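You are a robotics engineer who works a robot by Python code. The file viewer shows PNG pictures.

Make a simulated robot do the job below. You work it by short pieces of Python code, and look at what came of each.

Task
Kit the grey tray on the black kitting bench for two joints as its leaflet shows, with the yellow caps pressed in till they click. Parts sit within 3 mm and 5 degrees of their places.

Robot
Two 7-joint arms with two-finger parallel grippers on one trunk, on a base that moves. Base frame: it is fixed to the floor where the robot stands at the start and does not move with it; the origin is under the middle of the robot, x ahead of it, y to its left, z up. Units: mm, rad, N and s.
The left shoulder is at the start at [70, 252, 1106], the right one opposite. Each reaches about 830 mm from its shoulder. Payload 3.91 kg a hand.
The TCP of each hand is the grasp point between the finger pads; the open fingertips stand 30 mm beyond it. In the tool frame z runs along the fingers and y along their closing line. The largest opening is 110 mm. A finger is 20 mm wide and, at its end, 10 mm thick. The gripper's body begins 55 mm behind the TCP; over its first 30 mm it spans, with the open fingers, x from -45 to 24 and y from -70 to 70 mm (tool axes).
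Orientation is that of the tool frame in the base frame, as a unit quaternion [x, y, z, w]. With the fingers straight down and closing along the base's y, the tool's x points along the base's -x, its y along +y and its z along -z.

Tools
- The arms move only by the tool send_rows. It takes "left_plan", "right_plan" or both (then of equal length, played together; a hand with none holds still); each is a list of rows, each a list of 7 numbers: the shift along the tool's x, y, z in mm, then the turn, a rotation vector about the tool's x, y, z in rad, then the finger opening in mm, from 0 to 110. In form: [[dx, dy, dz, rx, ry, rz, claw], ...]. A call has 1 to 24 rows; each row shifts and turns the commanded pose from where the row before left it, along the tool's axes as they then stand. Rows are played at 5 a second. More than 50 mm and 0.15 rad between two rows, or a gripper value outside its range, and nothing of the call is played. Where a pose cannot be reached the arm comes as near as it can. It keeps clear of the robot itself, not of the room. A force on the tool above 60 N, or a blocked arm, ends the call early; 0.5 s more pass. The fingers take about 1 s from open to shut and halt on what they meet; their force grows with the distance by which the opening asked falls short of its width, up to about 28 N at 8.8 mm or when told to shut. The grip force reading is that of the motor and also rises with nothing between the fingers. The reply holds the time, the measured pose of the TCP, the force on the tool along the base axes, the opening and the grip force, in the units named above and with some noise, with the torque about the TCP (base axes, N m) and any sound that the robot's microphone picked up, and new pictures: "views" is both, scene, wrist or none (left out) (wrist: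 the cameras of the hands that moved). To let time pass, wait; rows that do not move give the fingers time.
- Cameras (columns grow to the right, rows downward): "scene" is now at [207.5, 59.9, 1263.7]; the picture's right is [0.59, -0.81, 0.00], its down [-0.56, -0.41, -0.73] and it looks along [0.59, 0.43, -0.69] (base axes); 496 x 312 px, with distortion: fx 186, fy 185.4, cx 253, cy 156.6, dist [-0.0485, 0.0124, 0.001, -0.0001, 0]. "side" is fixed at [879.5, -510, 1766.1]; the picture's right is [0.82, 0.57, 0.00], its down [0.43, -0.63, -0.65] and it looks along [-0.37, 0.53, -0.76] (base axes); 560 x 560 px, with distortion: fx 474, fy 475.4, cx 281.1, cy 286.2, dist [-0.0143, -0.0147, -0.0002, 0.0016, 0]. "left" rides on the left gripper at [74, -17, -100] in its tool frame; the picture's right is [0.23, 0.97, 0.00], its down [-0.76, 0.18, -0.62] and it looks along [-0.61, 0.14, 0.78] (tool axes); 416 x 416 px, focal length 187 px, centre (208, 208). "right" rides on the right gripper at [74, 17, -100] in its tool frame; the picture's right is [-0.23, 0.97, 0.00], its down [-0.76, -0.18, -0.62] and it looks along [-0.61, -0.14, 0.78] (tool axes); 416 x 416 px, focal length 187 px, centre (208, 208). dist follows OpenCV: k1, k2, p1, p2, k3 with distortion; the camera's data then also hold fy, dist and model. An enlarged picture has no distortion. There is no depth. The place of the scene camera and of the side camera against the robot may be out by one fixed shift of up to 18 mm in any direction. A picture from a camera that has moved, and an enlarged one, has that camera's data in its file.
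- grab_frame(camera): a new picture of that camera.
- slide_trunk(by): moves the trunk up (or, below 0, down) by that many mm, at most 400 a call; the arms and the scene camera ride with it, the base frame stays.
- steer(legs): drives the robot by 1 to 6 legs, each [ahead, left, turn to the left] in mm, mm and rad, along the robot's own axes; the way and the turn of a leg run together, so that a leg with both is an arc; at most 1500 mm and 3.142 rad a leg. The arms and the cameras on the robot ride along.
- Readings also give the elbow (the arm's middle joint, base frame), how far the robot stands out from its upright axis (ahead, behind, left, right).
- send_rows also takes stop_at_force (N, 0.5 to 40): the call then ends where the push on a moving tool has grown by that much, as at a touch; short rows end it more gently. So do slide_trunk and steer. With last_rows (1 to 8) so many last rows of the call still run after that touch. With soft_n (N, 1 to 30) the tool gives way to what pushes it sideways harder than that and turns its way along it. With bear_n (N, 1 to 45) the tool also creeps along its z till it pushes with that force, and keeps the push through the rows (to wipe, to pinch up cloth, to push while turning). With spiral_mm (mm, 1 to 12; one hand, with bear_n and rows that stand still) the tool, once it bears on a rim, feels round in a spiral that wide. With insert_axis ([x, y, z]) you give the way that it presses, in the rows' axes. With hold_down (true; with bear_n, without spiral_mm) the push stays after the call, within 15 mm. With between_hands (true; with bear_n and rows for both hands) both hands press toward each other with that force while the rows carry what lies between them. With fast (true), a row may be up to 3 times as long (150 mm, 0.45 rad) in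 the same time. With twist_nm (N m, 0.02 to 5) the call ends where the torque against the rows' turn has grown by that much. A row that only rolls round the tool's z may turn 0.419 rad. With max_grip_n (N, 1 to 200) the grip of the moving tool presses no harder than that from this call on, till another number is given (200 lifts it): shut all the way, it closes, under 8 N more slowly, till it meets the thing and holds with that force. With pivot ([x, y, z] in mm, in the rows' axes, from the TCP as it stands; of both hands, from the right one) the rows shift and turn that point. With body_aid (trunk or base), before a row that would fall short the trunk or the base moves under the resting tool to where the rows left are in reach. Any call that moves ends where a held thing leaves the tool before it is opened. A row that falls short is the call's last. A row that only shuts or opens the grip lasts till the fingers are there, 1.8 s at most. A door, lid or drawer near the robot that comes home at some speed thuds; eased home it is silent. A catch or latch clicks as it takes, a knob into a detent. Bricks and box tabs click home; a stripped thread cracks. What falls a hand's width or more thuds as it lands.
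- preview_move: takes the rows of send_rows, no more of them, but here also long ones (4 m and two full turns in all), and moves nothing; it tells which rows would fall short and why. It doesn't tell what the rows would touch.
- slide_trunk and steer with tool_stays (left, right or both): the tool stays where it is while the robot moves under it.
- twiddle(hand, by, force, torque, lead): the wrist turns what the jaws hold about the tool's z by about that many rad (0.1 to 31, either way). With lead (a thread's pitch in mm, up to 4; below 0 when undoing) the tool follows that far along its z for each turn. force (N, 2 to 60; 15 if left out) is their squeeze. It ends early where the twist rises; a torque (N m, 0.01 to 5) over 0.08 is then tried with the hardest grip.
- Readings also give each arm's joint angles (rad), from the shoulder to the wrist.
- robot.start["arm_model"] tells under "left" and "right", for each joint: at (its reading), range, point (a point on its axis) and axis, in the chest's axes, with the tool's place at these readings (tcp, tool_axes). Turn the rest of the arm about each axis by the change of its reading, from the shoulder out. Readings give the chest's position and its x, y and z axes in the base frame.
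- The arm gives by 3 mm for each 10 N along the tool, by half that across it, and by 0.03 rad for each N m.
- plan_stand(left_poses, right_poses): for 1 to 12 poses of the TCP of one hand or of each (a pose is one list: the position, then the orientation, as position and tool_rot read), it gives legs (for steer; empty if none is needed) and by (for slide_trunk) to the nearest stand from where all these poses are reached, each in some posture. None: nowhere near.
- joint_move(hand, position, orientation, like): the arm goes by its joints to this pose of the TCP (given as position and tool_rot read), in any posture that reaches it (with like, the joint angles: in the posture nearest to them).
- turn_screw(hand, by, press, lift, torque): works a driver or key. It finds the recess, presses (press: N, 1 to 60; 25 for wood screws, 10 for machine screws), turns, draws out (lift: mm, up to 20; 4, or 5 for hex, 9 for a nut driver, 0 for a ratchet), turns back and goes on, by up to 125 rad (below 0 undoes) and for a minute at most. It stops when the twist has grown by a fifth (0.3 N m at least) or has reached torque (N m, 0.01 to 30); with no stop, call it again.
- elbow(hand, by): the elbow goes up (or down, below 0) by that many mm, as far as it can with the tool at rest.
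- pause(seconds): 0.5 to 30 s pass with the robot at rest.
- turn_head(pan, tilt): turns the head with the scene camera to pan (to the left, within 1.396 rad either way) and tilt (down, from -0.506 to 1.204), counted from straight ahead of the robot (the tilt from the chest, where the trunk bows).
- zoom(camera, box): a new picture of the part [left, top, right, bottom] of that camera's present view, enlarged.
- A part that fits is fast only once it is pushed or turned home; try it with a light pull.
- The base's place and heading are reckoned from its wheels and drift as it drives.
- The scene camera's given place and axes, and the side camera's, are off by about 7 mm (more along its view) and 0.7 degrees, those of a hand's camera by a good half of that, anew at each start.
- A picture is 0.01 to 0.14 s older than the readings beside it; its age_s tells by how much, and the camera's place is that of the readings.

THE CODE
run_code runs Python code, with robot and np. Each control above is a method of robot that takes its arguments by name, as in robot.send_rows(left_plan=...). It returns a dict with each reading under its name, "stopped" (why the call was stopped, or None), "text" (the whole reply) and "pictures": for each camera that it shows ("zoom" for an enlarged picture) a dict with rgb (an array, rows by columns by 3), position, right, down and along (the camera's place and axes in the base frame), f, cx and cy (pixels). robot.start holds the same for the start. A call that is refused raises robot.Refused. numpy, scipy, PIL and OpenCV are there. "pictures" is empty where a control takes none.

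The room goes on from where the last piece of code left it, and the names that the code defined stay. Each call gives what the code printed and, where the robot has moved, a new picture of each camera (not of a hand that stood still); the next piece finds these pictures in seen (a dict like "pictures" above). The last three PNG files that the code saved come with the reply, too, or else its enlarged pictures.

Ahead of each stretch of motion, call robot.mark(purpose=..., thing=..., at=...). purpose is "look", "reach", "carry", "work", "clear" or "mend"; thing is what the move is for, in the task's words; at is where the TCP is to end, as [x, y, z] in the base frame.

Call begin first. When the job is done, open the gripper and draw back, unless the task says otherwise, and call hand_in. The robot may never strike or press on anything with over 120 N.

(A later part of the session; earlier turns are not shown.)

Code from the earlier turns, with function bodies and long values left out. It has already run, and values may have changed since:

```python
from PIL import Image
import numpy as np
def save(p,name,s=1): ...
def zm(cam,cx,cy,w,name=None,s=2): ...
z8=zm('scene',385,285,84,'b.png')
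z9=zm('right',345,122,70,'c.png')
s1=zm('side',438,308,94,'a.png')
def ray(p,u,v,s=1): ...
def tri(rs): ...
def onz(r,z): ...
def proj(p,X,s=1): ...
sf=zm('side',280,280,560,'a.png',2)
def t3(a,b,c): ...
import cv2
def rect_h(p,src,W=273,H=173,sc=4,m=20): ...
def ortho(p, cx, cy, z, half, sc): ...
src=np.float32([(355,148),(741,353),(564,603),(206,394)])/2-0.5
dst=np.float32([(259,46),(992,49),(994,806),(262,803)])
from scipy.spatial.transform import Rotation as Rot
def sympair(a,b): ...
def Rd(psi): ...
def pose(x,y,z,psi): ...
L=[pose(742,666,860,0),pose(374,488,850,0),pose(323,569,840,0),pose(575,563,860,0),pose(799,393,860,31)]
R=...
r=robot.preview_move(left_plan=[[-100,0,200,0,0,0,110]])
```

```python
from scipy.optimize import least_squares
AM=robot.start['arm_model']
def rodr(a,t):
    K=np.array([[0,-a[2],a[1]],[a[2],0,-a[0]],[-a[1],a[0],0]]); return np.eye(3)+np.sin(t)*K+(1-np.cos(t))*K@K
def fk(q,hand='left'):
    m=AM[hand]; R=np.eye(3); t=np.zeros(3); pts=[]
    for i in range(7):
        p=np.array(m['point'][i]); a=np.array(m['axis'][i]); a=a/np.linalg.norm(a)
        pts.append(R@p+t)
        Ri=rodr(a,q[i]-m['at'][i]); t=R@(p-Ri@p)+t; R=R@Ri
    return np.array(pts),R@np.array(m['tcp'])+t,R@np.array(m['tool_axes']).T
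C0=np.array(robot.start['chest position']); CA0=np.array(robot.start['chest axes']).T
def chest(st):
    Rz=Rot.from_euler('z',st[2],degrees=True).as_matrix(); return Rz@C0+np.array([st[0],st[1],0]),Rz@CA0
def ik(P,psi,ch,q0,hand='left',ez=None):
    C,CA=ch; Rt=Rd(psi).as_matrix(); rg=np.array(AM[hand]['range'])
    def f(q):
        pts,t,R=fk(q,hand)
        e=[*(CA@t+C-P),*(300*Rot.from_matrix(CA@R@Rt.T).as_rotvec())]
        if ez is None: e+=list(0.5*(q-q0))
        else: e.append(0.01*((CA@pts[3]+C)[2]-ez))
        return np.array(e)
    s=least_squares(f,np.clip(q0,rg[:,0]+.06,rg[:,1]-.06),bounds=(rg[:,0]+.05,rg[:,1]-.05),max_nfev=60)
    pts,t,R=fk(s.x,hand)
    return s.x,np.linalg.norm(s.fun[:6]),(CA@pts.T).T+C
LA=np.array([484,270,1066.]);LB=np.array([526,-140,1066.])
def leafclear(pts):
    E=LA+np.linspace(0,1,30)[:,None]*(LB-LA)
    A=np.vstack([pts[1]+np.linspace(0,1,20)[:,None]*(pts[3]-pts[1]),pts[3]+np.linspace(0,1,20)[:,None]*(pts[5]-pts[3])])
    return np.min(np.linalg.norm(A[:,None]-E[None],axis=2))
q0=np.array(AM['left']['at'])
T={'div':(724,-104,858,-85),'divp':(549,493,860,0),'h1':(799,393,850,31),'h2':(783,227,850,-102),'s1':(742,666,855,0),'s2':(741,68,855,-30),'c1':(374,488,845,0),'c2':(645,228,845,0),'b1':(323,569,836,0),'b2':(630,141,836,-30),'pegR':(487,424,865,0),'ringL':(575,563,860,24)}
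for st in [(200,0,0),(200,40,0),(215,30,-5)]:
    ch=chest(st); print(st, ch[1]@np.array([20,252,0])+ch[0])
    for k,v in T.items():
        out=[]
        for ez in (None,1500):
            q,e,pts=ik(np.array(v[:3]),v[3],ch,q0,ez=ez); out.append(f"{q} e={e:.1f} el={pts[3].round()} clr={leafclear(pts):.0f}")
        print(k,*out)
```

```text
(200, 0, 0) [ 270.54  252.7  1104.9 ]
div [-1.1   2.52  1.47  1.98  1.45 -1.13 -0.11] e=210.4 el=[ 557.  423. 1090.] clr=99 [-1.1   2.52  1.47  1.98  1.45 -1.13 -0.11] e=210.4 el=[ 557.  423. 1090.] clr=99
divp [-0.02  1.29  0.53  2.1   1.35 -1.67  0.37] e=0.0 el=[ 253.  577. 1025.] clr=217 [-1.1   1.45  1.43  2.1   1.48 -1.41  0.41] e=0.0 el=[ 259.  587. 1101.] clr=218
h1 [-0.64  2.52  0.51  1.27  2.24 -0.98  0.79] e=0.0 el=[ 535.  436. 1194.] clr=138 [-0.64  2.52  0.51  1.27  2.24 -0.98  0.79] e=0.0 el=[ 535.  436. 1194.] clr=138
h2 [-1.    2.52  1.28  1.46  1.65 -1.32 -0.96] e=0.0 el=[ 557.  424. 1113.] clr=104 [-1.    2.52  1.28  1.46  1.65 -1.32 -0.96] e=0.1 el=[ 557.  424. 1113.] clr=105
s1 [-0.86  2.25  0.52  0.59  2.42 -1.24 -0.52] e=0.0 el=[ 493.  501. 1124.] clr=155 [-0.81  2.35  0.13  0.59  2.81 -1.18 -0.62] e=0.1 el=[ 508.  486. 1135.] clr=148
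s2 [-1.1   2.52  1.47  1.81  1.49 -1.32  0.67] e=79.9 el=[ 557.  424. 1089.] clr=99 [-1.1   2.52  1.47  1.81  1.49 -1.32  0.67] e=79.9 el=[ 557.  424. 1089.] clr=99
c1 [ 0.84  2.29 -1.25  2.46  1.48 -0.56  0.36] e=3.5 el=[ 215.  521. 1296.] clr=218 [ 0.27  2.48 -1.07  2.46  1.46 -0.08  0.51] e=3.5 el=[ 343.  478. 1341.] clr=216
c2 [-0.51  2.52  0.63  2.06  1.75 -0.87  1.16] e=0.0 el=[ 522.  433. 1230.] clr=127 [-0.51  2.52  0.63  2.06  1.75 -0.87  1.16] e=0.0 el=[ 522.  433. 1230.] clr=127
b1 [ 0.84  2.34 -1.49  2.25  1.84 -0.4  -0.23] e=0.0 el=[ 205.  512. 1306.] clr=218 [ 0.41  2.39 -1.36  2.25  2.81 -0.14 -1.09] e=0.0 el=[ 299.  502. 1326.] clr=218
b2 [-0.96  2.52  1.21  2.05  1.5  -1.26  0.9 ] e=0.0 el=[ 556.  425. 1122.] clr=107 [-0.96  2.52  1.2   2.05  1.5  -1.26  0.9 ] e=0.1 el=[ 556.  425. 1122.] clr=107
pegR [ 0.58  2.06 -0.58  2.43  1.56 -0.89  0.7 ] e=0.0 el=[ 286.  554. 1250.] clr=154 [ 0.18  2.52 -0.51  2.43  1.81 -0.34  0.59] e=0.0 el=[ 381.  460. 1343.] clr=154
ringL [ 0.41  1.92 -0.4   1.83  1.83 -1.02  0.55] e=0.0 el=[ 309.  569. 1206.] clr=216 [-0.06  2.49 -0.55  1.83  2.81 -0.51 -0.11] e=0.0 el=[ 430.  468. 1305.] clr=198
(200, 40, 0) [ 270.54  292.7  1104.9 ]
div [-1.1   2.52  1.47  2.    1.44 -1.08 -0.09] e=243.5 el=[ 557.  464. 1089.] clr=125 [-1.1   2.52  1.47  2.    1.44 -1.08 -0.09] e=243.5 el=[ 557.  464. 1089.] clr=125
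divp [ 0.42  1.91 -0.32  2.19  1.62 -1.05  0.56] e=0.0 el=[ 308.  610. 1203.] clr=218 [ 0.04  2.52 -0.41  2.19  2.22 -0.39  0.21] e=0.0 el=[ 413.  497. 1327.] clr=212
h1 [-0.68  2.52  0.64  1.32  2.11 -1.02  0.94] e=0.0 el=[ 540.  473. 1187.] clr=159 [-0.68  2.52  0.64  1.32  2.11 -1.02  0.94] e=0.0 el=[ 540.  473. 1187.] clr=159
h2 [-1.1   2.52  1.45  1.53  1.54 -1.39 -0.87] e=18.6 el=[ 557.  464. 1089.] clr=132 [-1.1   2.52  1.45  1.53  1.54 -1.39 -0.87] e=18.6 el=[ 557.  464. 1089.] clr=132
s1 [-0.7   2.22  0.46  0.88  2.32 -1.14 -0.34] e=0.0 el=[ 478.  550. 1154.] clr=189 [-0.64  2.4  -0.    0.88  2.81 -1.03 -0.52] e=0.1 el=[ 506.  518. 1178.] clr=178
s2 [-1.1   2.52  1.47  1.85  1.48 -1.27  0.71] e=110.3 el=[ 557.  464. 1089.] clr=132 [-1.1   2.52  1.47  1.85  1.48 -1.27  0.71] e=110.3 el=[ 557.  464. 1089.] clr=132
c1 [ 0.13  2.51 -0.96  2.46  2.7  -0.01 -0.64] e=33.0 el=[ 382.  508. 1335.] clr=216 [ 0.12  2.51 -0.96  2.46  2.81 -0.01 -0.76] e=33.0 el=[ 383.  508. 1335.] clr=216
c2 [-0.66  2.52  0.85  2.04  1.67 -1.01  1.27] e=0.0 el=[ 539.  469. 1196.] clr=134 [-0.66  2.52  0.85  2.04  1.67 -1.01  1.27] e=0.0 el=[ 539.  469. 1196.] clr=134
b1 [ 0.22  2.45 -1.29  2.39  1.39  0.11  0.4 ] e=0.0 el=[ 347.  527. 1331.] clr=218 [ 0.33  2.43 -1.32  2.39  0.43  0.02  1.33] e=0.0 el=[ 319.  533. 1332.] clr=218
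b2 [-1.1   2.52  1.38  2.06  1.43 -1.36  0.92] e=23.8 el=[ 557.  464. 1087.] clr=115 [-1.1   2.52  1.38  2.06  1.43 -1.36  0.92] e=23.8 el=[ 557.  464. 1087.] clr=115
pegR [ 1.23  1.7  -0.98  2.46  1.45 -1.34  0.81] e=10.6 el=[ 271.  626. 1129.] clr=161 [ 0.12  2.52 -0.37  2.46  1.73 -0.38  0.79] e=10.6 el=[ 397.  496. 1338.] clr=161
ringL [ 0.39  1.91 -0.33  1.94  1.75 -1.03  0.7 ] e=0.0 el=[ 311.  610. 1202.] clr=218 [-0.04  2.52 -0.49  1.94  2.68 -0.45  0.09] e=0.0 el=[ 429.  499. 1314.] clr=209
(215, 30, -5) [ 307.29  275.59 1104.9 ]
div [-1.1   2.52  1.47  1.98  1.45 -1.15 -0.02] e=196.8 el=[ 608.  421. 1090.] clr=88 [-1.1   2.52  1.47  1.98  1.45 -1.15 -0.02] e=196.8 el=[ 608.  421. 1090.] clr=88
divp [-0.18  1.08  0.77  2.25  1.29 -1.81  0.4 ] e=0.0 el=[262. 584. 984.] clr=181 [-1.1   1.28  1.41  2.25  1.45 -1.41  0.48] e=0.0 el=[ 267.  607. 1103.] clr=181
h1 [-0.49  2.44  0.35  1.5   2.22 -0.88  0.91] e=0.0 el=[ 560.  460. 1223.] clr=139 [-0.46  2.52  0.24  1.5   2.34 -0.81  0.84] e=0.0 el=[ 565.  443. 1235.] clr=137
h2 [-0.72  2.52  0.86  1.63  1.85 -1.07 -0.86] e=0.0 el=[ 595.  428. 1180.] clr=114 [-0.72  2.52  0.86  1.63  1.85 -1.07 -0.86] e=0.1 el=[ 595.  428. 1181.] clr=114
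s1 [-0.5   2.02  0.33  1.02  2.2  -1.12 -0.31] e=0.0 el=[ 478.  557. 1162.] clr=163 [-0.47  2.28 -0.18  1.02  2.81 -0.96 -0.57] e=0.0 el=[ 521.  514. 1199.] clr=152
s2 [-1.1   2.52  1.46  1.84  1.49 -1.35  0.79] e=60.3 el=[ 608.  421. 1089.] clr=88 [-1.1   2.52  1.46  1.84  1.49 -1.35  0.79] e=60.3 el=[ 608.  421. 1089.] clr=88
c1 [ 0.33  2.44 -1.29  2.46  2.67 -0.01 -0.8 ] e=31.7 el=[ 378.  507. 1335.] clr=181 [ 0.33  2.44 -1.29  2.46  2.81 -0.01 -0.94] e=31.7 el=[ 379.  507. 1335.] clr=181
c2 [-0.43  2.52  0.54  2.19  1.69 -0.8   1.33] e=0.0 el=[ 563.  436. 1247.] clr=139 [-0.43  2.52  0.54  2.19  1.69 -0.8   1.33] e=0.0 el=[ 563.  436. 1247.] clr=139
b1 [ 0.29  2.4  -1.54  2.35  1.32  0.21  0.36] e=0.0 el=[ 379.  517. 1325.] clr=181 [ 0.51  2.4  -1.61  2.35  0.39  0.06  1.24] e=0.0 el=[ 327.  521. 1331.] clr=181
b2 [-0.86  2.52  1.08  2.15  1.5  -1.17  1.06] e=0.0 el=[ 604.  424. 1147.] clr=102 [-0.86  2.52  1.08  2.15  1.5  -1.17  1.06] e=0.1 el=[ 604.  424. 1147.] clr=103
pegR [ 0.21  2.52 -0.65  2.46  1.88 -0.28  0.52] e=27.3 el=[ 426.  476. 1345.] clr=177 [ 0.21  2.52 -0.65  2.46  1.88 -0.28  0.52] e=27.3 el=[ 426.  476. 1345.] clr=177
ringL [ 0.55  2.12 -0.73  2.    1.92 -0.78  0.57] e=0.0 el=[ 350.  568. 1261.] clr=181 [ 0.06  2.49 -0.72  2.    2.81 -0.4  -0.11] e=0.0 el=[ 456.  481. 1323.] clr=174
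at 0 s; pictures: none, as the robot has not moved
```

```python
from scipy.ndimage import map_coordinates, gaussian_filter1d, gaussian_filter
SZ={'scene':(496,312),'side':(560,560),'left':(416,416),'right':(416,416)}
def full(cam): return robot.grab_frame(camera=cam)['pictures'][cam]
def projd(p,X):
    X=np.asarray(X,float)-p['position']; z=X@p['along']; x=X@p['right']/z; y=X@p['down']/z
    if 'dist' in p:
        k1,k2,p1,p2,k3=p['dist']; r2=x*x+y*y; k=1+k1*r2+k2*r2*r2
        x,y=x*k+2*p1*x*y+p2*(r2+2*x*x),y*k+p1*(r2+2*y*y)+2*p2*x*y
    return p['cx']+p['f']*x,p['cy']+p.get('fy',p['f'])*y,z
def shot(cam,X,half,pf=None,name=None,s=2):
    pf=pf or full(cam); W,H=SZ[cam]; X=np.asarray(X,float)
    u,v,z=projd(pf,X)
    if z<10 or not(0<u<W and 0<v<H): return None
    a=np.linspace(0,2*np.pi,12); us,vs,_=projd(pf,X+half*np.stack([np.cos(a),np.sin(a),0*a],1))
    u=(us.max()+us.min())/2; v=(vs.max()+vs.min())/2
    w=min(max(W/6,np.ptp(us),np.ptp(vs)*W/H),W); h=w*H/W
    u=np.clip(u,w/2,W-w/2); v=np.clip(v,h/2,H-h/2)
    p=robot.zoom(camera=cam,box=[float(max(0,u-w/2)),float(max(0,v-h/2)),float(min(W,u+w/2)),float(min(H,v+h/2))])['pictures']['zoom']
    p['cam']=cam
    if name: save(p,name,s)
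    return p
def chan(p,ch):
    I=np.asarray(p['rgb']).astype(np.float32)
    if ch=='g': return I.mean(2)
    if ch=='b': return I[...,2]-I[...,0]
    if ch=='y': return (I[...,0]+I[...,1])/2-I[...,2]
    if ch=='B': return I[...,2]
    if ch=='R': return I[...,0]
def samp(I,p,P):
    uv=proj(p,P)-0.5
    return map_coordinates(I,[uv[...,1],uv[...,0]],order=1,cval=np.nan)
def circ(p,X,r,pol,ch='g',search=12,win=1.2,arc=None,fixr=False):
    """pol=+1: brighter outside. returns centre(3), r, rms, inlier fraction"""
    I=chan(p,ch); X=np.array(X,float)
    a=np.radians(np.linspace(*(arc or (0,360)),90,endpoint=False)); D=np.stack([np.cos(a),np.sin(a),0*a],1)
    pix=np.linalg.norm(X-p['position'])/p['f']
    if search:
        g=np.arange(-search,search+.01,0.5); G=np.stack([*np.meshgrid(g,g),np.zeros((len(g),len(g)))],-1).reshape(-1,1,3)
        d=max(0.9,1.5*pix)
        sc=pol*(samp(I,p,X+G+(r+d)*D[::2])-samp(I,p,X+G+(r-d)*D[::2]))
        sc=np.nan_to_num(sc); sc=(np.sign(sc)*np.sqrt(abs(sc))).mean(1)
        X=X+G[np.argmax(sc),0]
    for it in range(3):
        t=np.linspace(-win-2*pix,win+2*pix,61); dt=t[1]-t[0]
        S=samp(I,p,X+(r+t)[None,:,None]*D[:,None,:])
        ok=~np.isnan(S).any(1); S=np.nan_to_num(S)
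        Gd=pol*gaussian_filter1d(S,0.6*pix/dt,axis=1,order=1,mode='nearest')
        Gm=np.where(abs(t)<=win,Gd,-1e9); k=np.clip(Gm.argmax(1),1,59); i=np.arange(len(a))
        y0,y1,y2=Gd[i,k-1],Gd[i,k],Gd[i,k+1]
        ok&=(y1>=y0)&(y1>=y2)&(y1>0.25*np.percentile(y1,75))&(y1>0)
        if ok.sum()<12: return X,r,9,0
        tt=t[k]+dt*0.5*(y0-y2)/np.minimum(y0-2*y1+y2,-1e-9)
        E=(X+(r+tt)[:,None]*D)[ok,:2]
        r0=r
        s=least_squares(lambda c:np.append(np.linalg.norm(E-c[:2],axis=1)-(r0 if fixr else c[2]),1e-3*(c[2]-r0)),[X[0],X[1],r],loss='cauchy',f_scale=0.3*pix+0.03)
        X=np.array([s.x[0],s.x[1],X[2]]); r=s.x[2]
    inl=abs(s.fun[:-1])<0.7*pix+0.1
    return X,r,float(np.sqrt(np.mean(s.fun[:-1][inl]**2))) if inl.any() else 9,inl.sum()/len(a)
def draw(p,circs=(),pts=(),lines=(),s=2):
    im=cv2.resize(np.asarray(p['rgb']).astype(np.uint8),None,fx=s,fy=s,interpolation=cv2.INTER_CUBIC)
    a=np.linspace(0,2*np.pi,72); D=np.stack([np.cos(a),np.sin(a),0*a],1)
    for X,r in circs:
        for u in proj(p,np.array(X)+r*D,s)-0.5: cv2.circle(im,tuple(int(k) for k in np.round(u*16)),12,(255,0,0),-1,cv2.LINE_AA,4)
    for X in pts:
        u=proj(p,X,s)-0.5; cv2.circle(im,tuple(int(k) for k in np.round(u*16)),32,(0,255,0),-1,cv2.LINE_AA,4)
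    for Ls in lines:
        u=proj(p,np.array(Ls,float),s)-0.5; cv2.polylines(im,[np.round(u*16).astype(np.int32)],False,(255,0,255),1,cv2.LINE_AA,4)
    return im
def sheet(ims,name,cols=4,w=300):
    ims=[cv2.resize(i,(w,int(w*i.shape[0]/i.shape[1])),interpolation=cv2.INTER_AREA) for i in ims]
    h=max(i.shape[0] for i in ims); rows=-(-len(ims)//cols); S=np.zeros((rows*h,cols*w,3),np.uint8)
    for n,i in enumerate(ims): S[n//cols*h:n//cols*h+i.shape[0],n%cols*w:n%cols*w+w]=i
    Image.fromarray(S).save(name)
# landmark: pos, r, polarity, channel
LM={'hole_nl':[[454.6,586.5,857],3.5,1,'g'],'hole_nr':[[452.1,403.2,857],3.5,1,'g'],'hole_fl':[[645.3,585.7,857],3.5,1,'g'],'hole_fr':[[644,399.6,857],3.5,1,'g'],
'pegL':[[488.5,563.9,853],7.8,-1,'g'],'pegR':[[486.6,424.9,853],7.8,-1,'g'],'ringL':[[575.5,563.4,834],31,1,'g'],'ringR':[[573,424.8,834],31,1,'g'],
'b1':[[323.4,569,816],18.5,-1,'b'],'b2':[[630,141,816],18.5,-1,'b'],'s1':[[742,666,830],28,1,'B'],'s2':[[741,68,830],28,1,'B'],
'c1':[[374,488,815],24,-1,'y'],'c2':[[645,228,815],24,-1,'y']}
def survey(cam,names,fix=lambda p:p,search=14,name=None,pad=14):
    pf=fix(dict(full(cam),cam=cam)); out={}; ims=[]
    for k in names:
        X,r,pol,ch=LM[k]; p0=shot(cam,X,r+pad,pf)
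        if p0 is None: continue
        p=fix(p0)
        c,rr,rms,fr=circ(p,X,r,pol,ch,search=search,win=1.2)
        print(cam,k,c,'d',(c-X)[:2],'r %.2f rms %.2f in %.2f'%(rr,rms,fr))
        out[k]=dict(p={a:b for a,b in p0.items() if a!='rgb'},uv=proj(p,c),ang=rr/np.linalg.norm(c-p['position']),rms=rms,fr=fr)
        im=draw(p,[(c,rr)]); cv2.putText(im,k,(10,60),0,2,(0,255,0),3); ims.append(im)
    if name and ims: sheet(ims,name)
    return out
O_side=survey('side',LM,name='a.png',search=18)
O_l0=survey('left',[k for k in LM if k not in('s2','c2')],name='b.png')
O_h0=survey('scene',[k for k in LM if k not in('s2','c2','b2','hole_fr')],name='c.png')
```

```text
side hole_nl [459.58 588.93 857.  ] d [4.98 2.43] r 3.37 rms 0.05 in 1.00
side hole_nr [456.97 408.4  857.  ] d [4.87 5.2 ] r 3.40 rms 0.06 in 1.00
side hole_fl [648.97 587.27 857.  ] d [3.67 1.57] r 3.38 rms 0.04 in 1.00
side hole_fr [646.64 406.54 857.  ] d [2.64 6.94] r 3.39 rms 0.03 in 1.00
side pegL [493.25 566.78 853.  ] d [4.75 2.88] r 7.79 rms 0.11 in 0.56
side pegR [491.03 429.22 853.  ] d [4.43 4.32] r 7.77 rms 0.14 in 0.49
side ringL [580.34 565.73 834.  ] d [4.84 2.33] r 30.72 rms 0.09 in 1.00
side ringR [578.36 428.03 834.  ] d [5.36 3.23] r 30.66 rms 0.10 in 0.98
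side b1 [331.92 569.09 816.  ] d [8.52 0.09] r 17.92 rms 0.13 in 1.00
side b2 [636.39 142.69 816.  ] d [6.39 1.69] r 18.04 rms 0.08 in 1.00
side s1 [745.73 662.55 830.  ] d [ 3.73 -3.45] r 28.41 rms 0.17 in 0.78
side s2 [750.61  74.55 830.  ] d [9.61 6.55] r 29.09 rms 0.05 in 0.93
side c1 [382.47 488.15 815.  ] d [8.47 0.15] r 23.94 rms 0.15 in 0.84
side c2 [645.47 230.19 815.  ] d [0.47 2.19] r 24.08 rms 0.10 in 0.88
left hole_nl [450.22 581.01 857.  ] d [-4.38 -5.49] r 3.45 rms 0.03 in 1.00
left hole_nr [448.33 398.44 857.  ] d [-3.77 -4.76] r 3.45 rms 0.03 in 1.00
left hole_fl [642.62 579.8  857.  ] d [-2.68 -5.9 ] r 3.40 rms 0.06 in 1.00
left hole_fr [640.08 396.67 857.  ] d [-3.92 -2.93] r 3.40 rms 0.06 in 1.00
left pegL [484.55 559.41 853.  ] d [-3.95 -4.49] r 8.39 rms 0.16 in 0.64
left pegR [483.27 419.7  853.  ] d [-3.33 -5.2 ] r 8.41 rms 0.15 in 0.66
left ringL [572.19 558.51 834.  ] d [-3.31 -4.89] r 31.11 rms 0.09 in 0.96
left ringR [570.47 419.18 834.  ] d [-2.53 -5.62] r 31.01 rms 0.09 in 0.96
left b1 [318.84 565.25 816.  ] d [-4.56 -3.75] r 18.03 rms 0.03 in 1.00
left b2 [625.03 139.5  816.  ] d [-4.97 -1.5 ] r 17.98 rms 0.09 in 1.00
left s1 [738.45 659.2  830.  ] d [-3.55 -6.8 ] r 29.19 rms 0.15 in 0.82
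left c1 [369.11 485.18 815.  ] d [-4.89 -2.82] r 23.91 rms 0.03 in 1.00
scene hole_nl [454.63 591.6  857.  ] d [0.03 5.1 ] r 3.40 rms 0.08 in 1.00
scene hole_nr [453.12 408.4  857.  ] d [1.02 5.2 ] r 3.36 rms 0.06 in 1.00
scene hole_fl [642.29 588.78 857.  ] d [-3.01  3.08] r 3.24 rms 0.15 in 1.00
scene pegL [487.7  568.97 853.  ] d [-0.8   5.07] r 7.86 rms 0.16 in 0.58
scene pegR [486.52 429.34 853.  ] d [-0.08  4.44] r 7.81 rms 0.16 in 0.54
scene ringL [573.73 567.97 834.  ] d [-1.77  4.57] r 30.81 rms 0.28 in 1.00
scene ringR [572.16 428.84 834.  ] d [-0.84  4.04] r 30.54 rms 0.22 in 0.99
scene b1 [322.27 572.19 816.  ] d [-1.13  3.19] r 18.06 rms 0.11 in 1.00
scene s1 [734.47 665.25 830.  ] d [-7.53 -0.75] r 28.30 rms 0.25 in 0.67
scene c1 [372.08 490.5  815.  ] d [-1.92  2.5 ] r 23.96 rms 0.20 in 0.87
at 0 s; pictures: a.png, b.png, c.png
```

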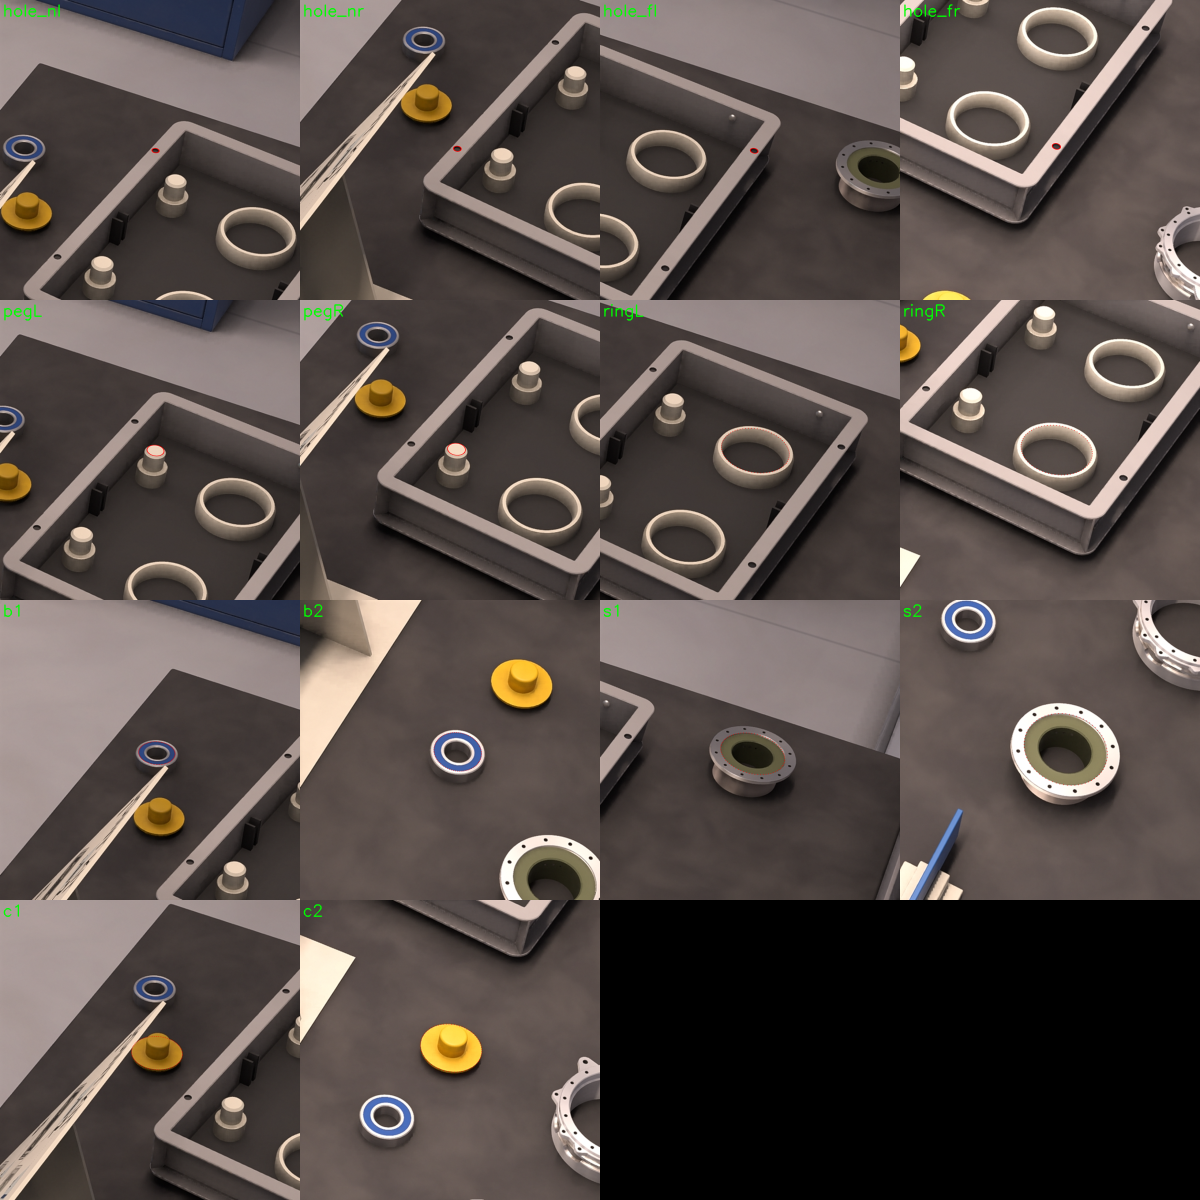

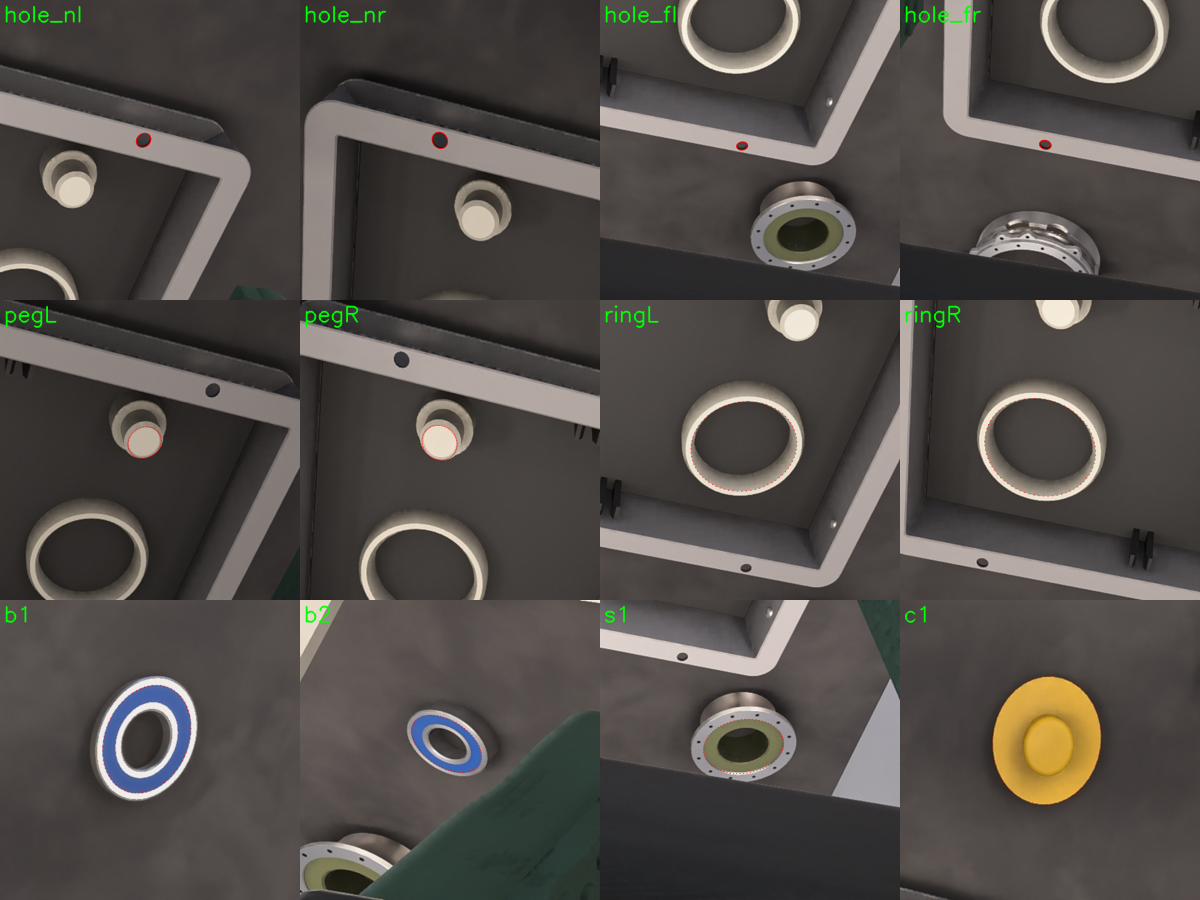

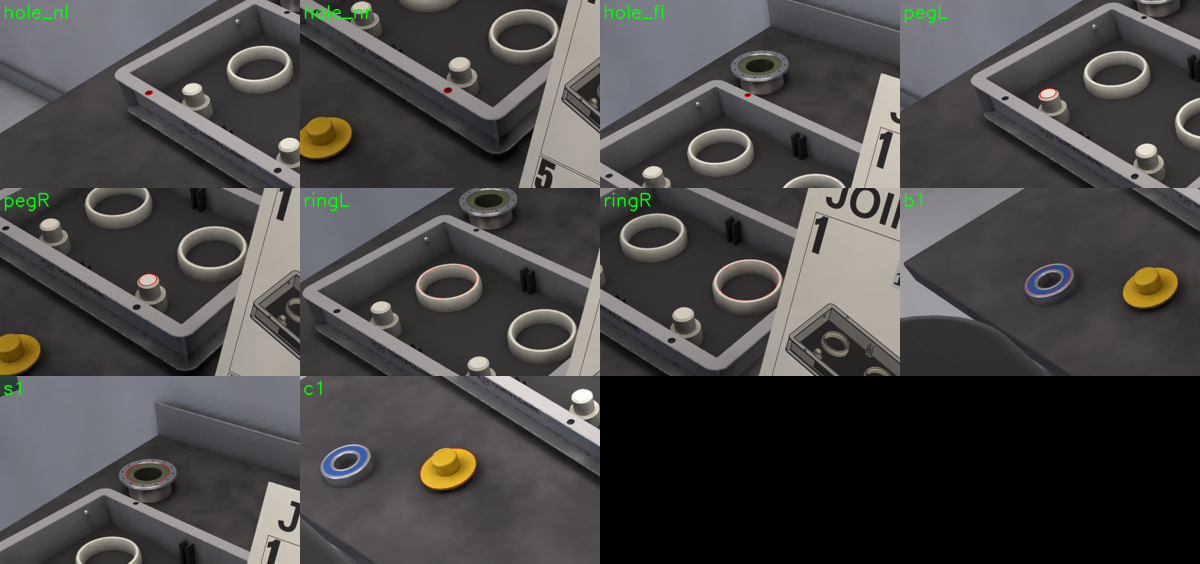

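```python
robot.mark(purpose='reach',thing='blue divider',at=[724,-104,870])
r=robot.slide_trunk(by=80); print(r['text'])
O_l1=survey('left',[k for k in LM if k not in('s2',)],name='b.png')
O_h1=survey('scene',[k for k in LM if k not in('s2','c2','b2')],name='c.png')
sf=zm('side',280,280,560,'a.png',2)
```

```text
t: 1.5
left_position: [407.3, 464.8, 1218.6]
left_tool_rot: [0.0, 1.0, -0.002, -0.001]
left_contact_force: [0.1, 0.6, 0.5]
left_wrist_torque: [0.02, 0.0, -0.02]
left_grip_width: 110.0
left_grasp_force: 0.0
left_joint angles: [0.175, 2.128, 0.368, 1.689, 2.135, -1.642, 0.295]
left_elbow: [105.9, 528.0, 1371.3]
right_position: [328.6, -346.6, 1222.1]
right_tool_rot: [0.0, 1.0, 0.0, -0.001]
right_contact_force: [0.2, 0.1, 0.0]
right_wrist_torque: [0.03, -0.05, -0.03]
right_grip_width: 109.9
right_grasp_force: 0.1
right_joint angles: [0.271, 2.082, 0.562, 2.11, -0.897, 1.656, -2.402]
right_elbow: [86.1, -533.1, 1367.8]
trunk travel left (down, up): [-450.0, 64.0]
robot x, y, heading: [1.5, -2.3, -0.007]
stands out: [454.0, 280.0, 604.0, 615.0]
chest position: [27.9, -0.7, 1200.9]
chest axes: [[0.9369, 0.0, -0.3496], [0.0, 1.0, 0.0], [0.3496, 0.0, 0.9369]]
head pan, tilt: [0.632, 0.759]
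left hole_nl [452.48 580.59 857.  ] d [-2.12 -5.91] r 3.44 rms 0.03 in 1.00
left hole_nr [450.72 398.16 857.  ] d [-1.38 -5.04] r 3.45 rms 0.03 in 1.00
left hole_fl [644.74 579.45 857.  ] d [-0.56 -6.25] r 3.39 rms 0.04 in 1.00
left hole_fr [642.62 396.37 857.  ] d [-1.38 -3.23] r 3.40 rms 0.05 in 1.00
left pegL [486.92 559.   853.  ] d [-1.58 -4.9 ] r 8.46 rms 0.17 in 0.63
left pegR [484.93 419.52 853.  ] d [-1.67 -5.38] r 7.79 rms 0.03 in 0.71
left ringL [574.55 558.14 834.  ] d [-0.95 -5.26] r 31.06 rms 0.07 in 0.99
left ringR [573.09 418.83 834.  ] d [ 0.09 -5.97] r 31.01 rms 0.07 in 1.00
left b1 [321.28 564.99 816.  ] d [-2.12 -4.01] r 18.01 rms 0.04 in 1.00
left b2 [628.82 137.86 816.  ] d [-1.18 -3.14] r 18.06 rms 0.07 in 1.00
left s1 [740.79 658.89 830.  ] d [-1.21 -7.11] r 29.21 rms 0.15 in 0.79
left c1 [371.65 484.89 815.  ] d [-2.35 -3.11] r 23.98 rms 0.03 in 1.00
left c2 [634.77 228.12 815.  ] d [-10.23   0.12] r 24.02 rms 0.26 in 0.38
scene hole_nl [453.3  592.23 857.  ] d [-1.3   5.73] r 3.33 rms 0.08 in 1.00
scene hole_nr [451.83 409.66 857.  ] d [-0.27  6.46] r 3.32 rms 0.06 in 1.00
scene hole_fl [641.11 590.04 857.  ] d [-4.19  4.34] r 3.18 rms 0.14 in 1.00
scene hole_fr [638.73 407.98 857.  ] d [-5.27  8.38] r 3.27 rms 0.10 in 1.00
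scene pegL [486.36 569.71 853.  ] d [-2.14  5.81] r 7.86 rms 0.22 in 0.51
scene pegR [485.43 430.7  853.  ] d [-1.17  5.8 ] r 7.88 rms 0.16 in 0.56
scene ringL [572.22 568.88 834.  ] d [-3.28  5.48] r 30.70 rms 0.24 in 1.00
scene ringR [570.89 430.22 834.  ] d [-2.11  5.42] r 30.58 rms 0.21 in 1.00
scene b1 [320.89 573.82 816.  ] d [-2.51  4.82] r 18.03 rms 0.10 in 1.00
scene s1 [733.68 667.52 830.  ] d [-8.32  1.52] r 28.77 rms 0.27 in 0.78
scene c1 [370.83 492.24 815.  ] d [-3.17  4.24] r 24.10 rms 0.23 in 0.94
at 2 s; pictures: scene, right, left, side, b.png, c.png, a.png
```

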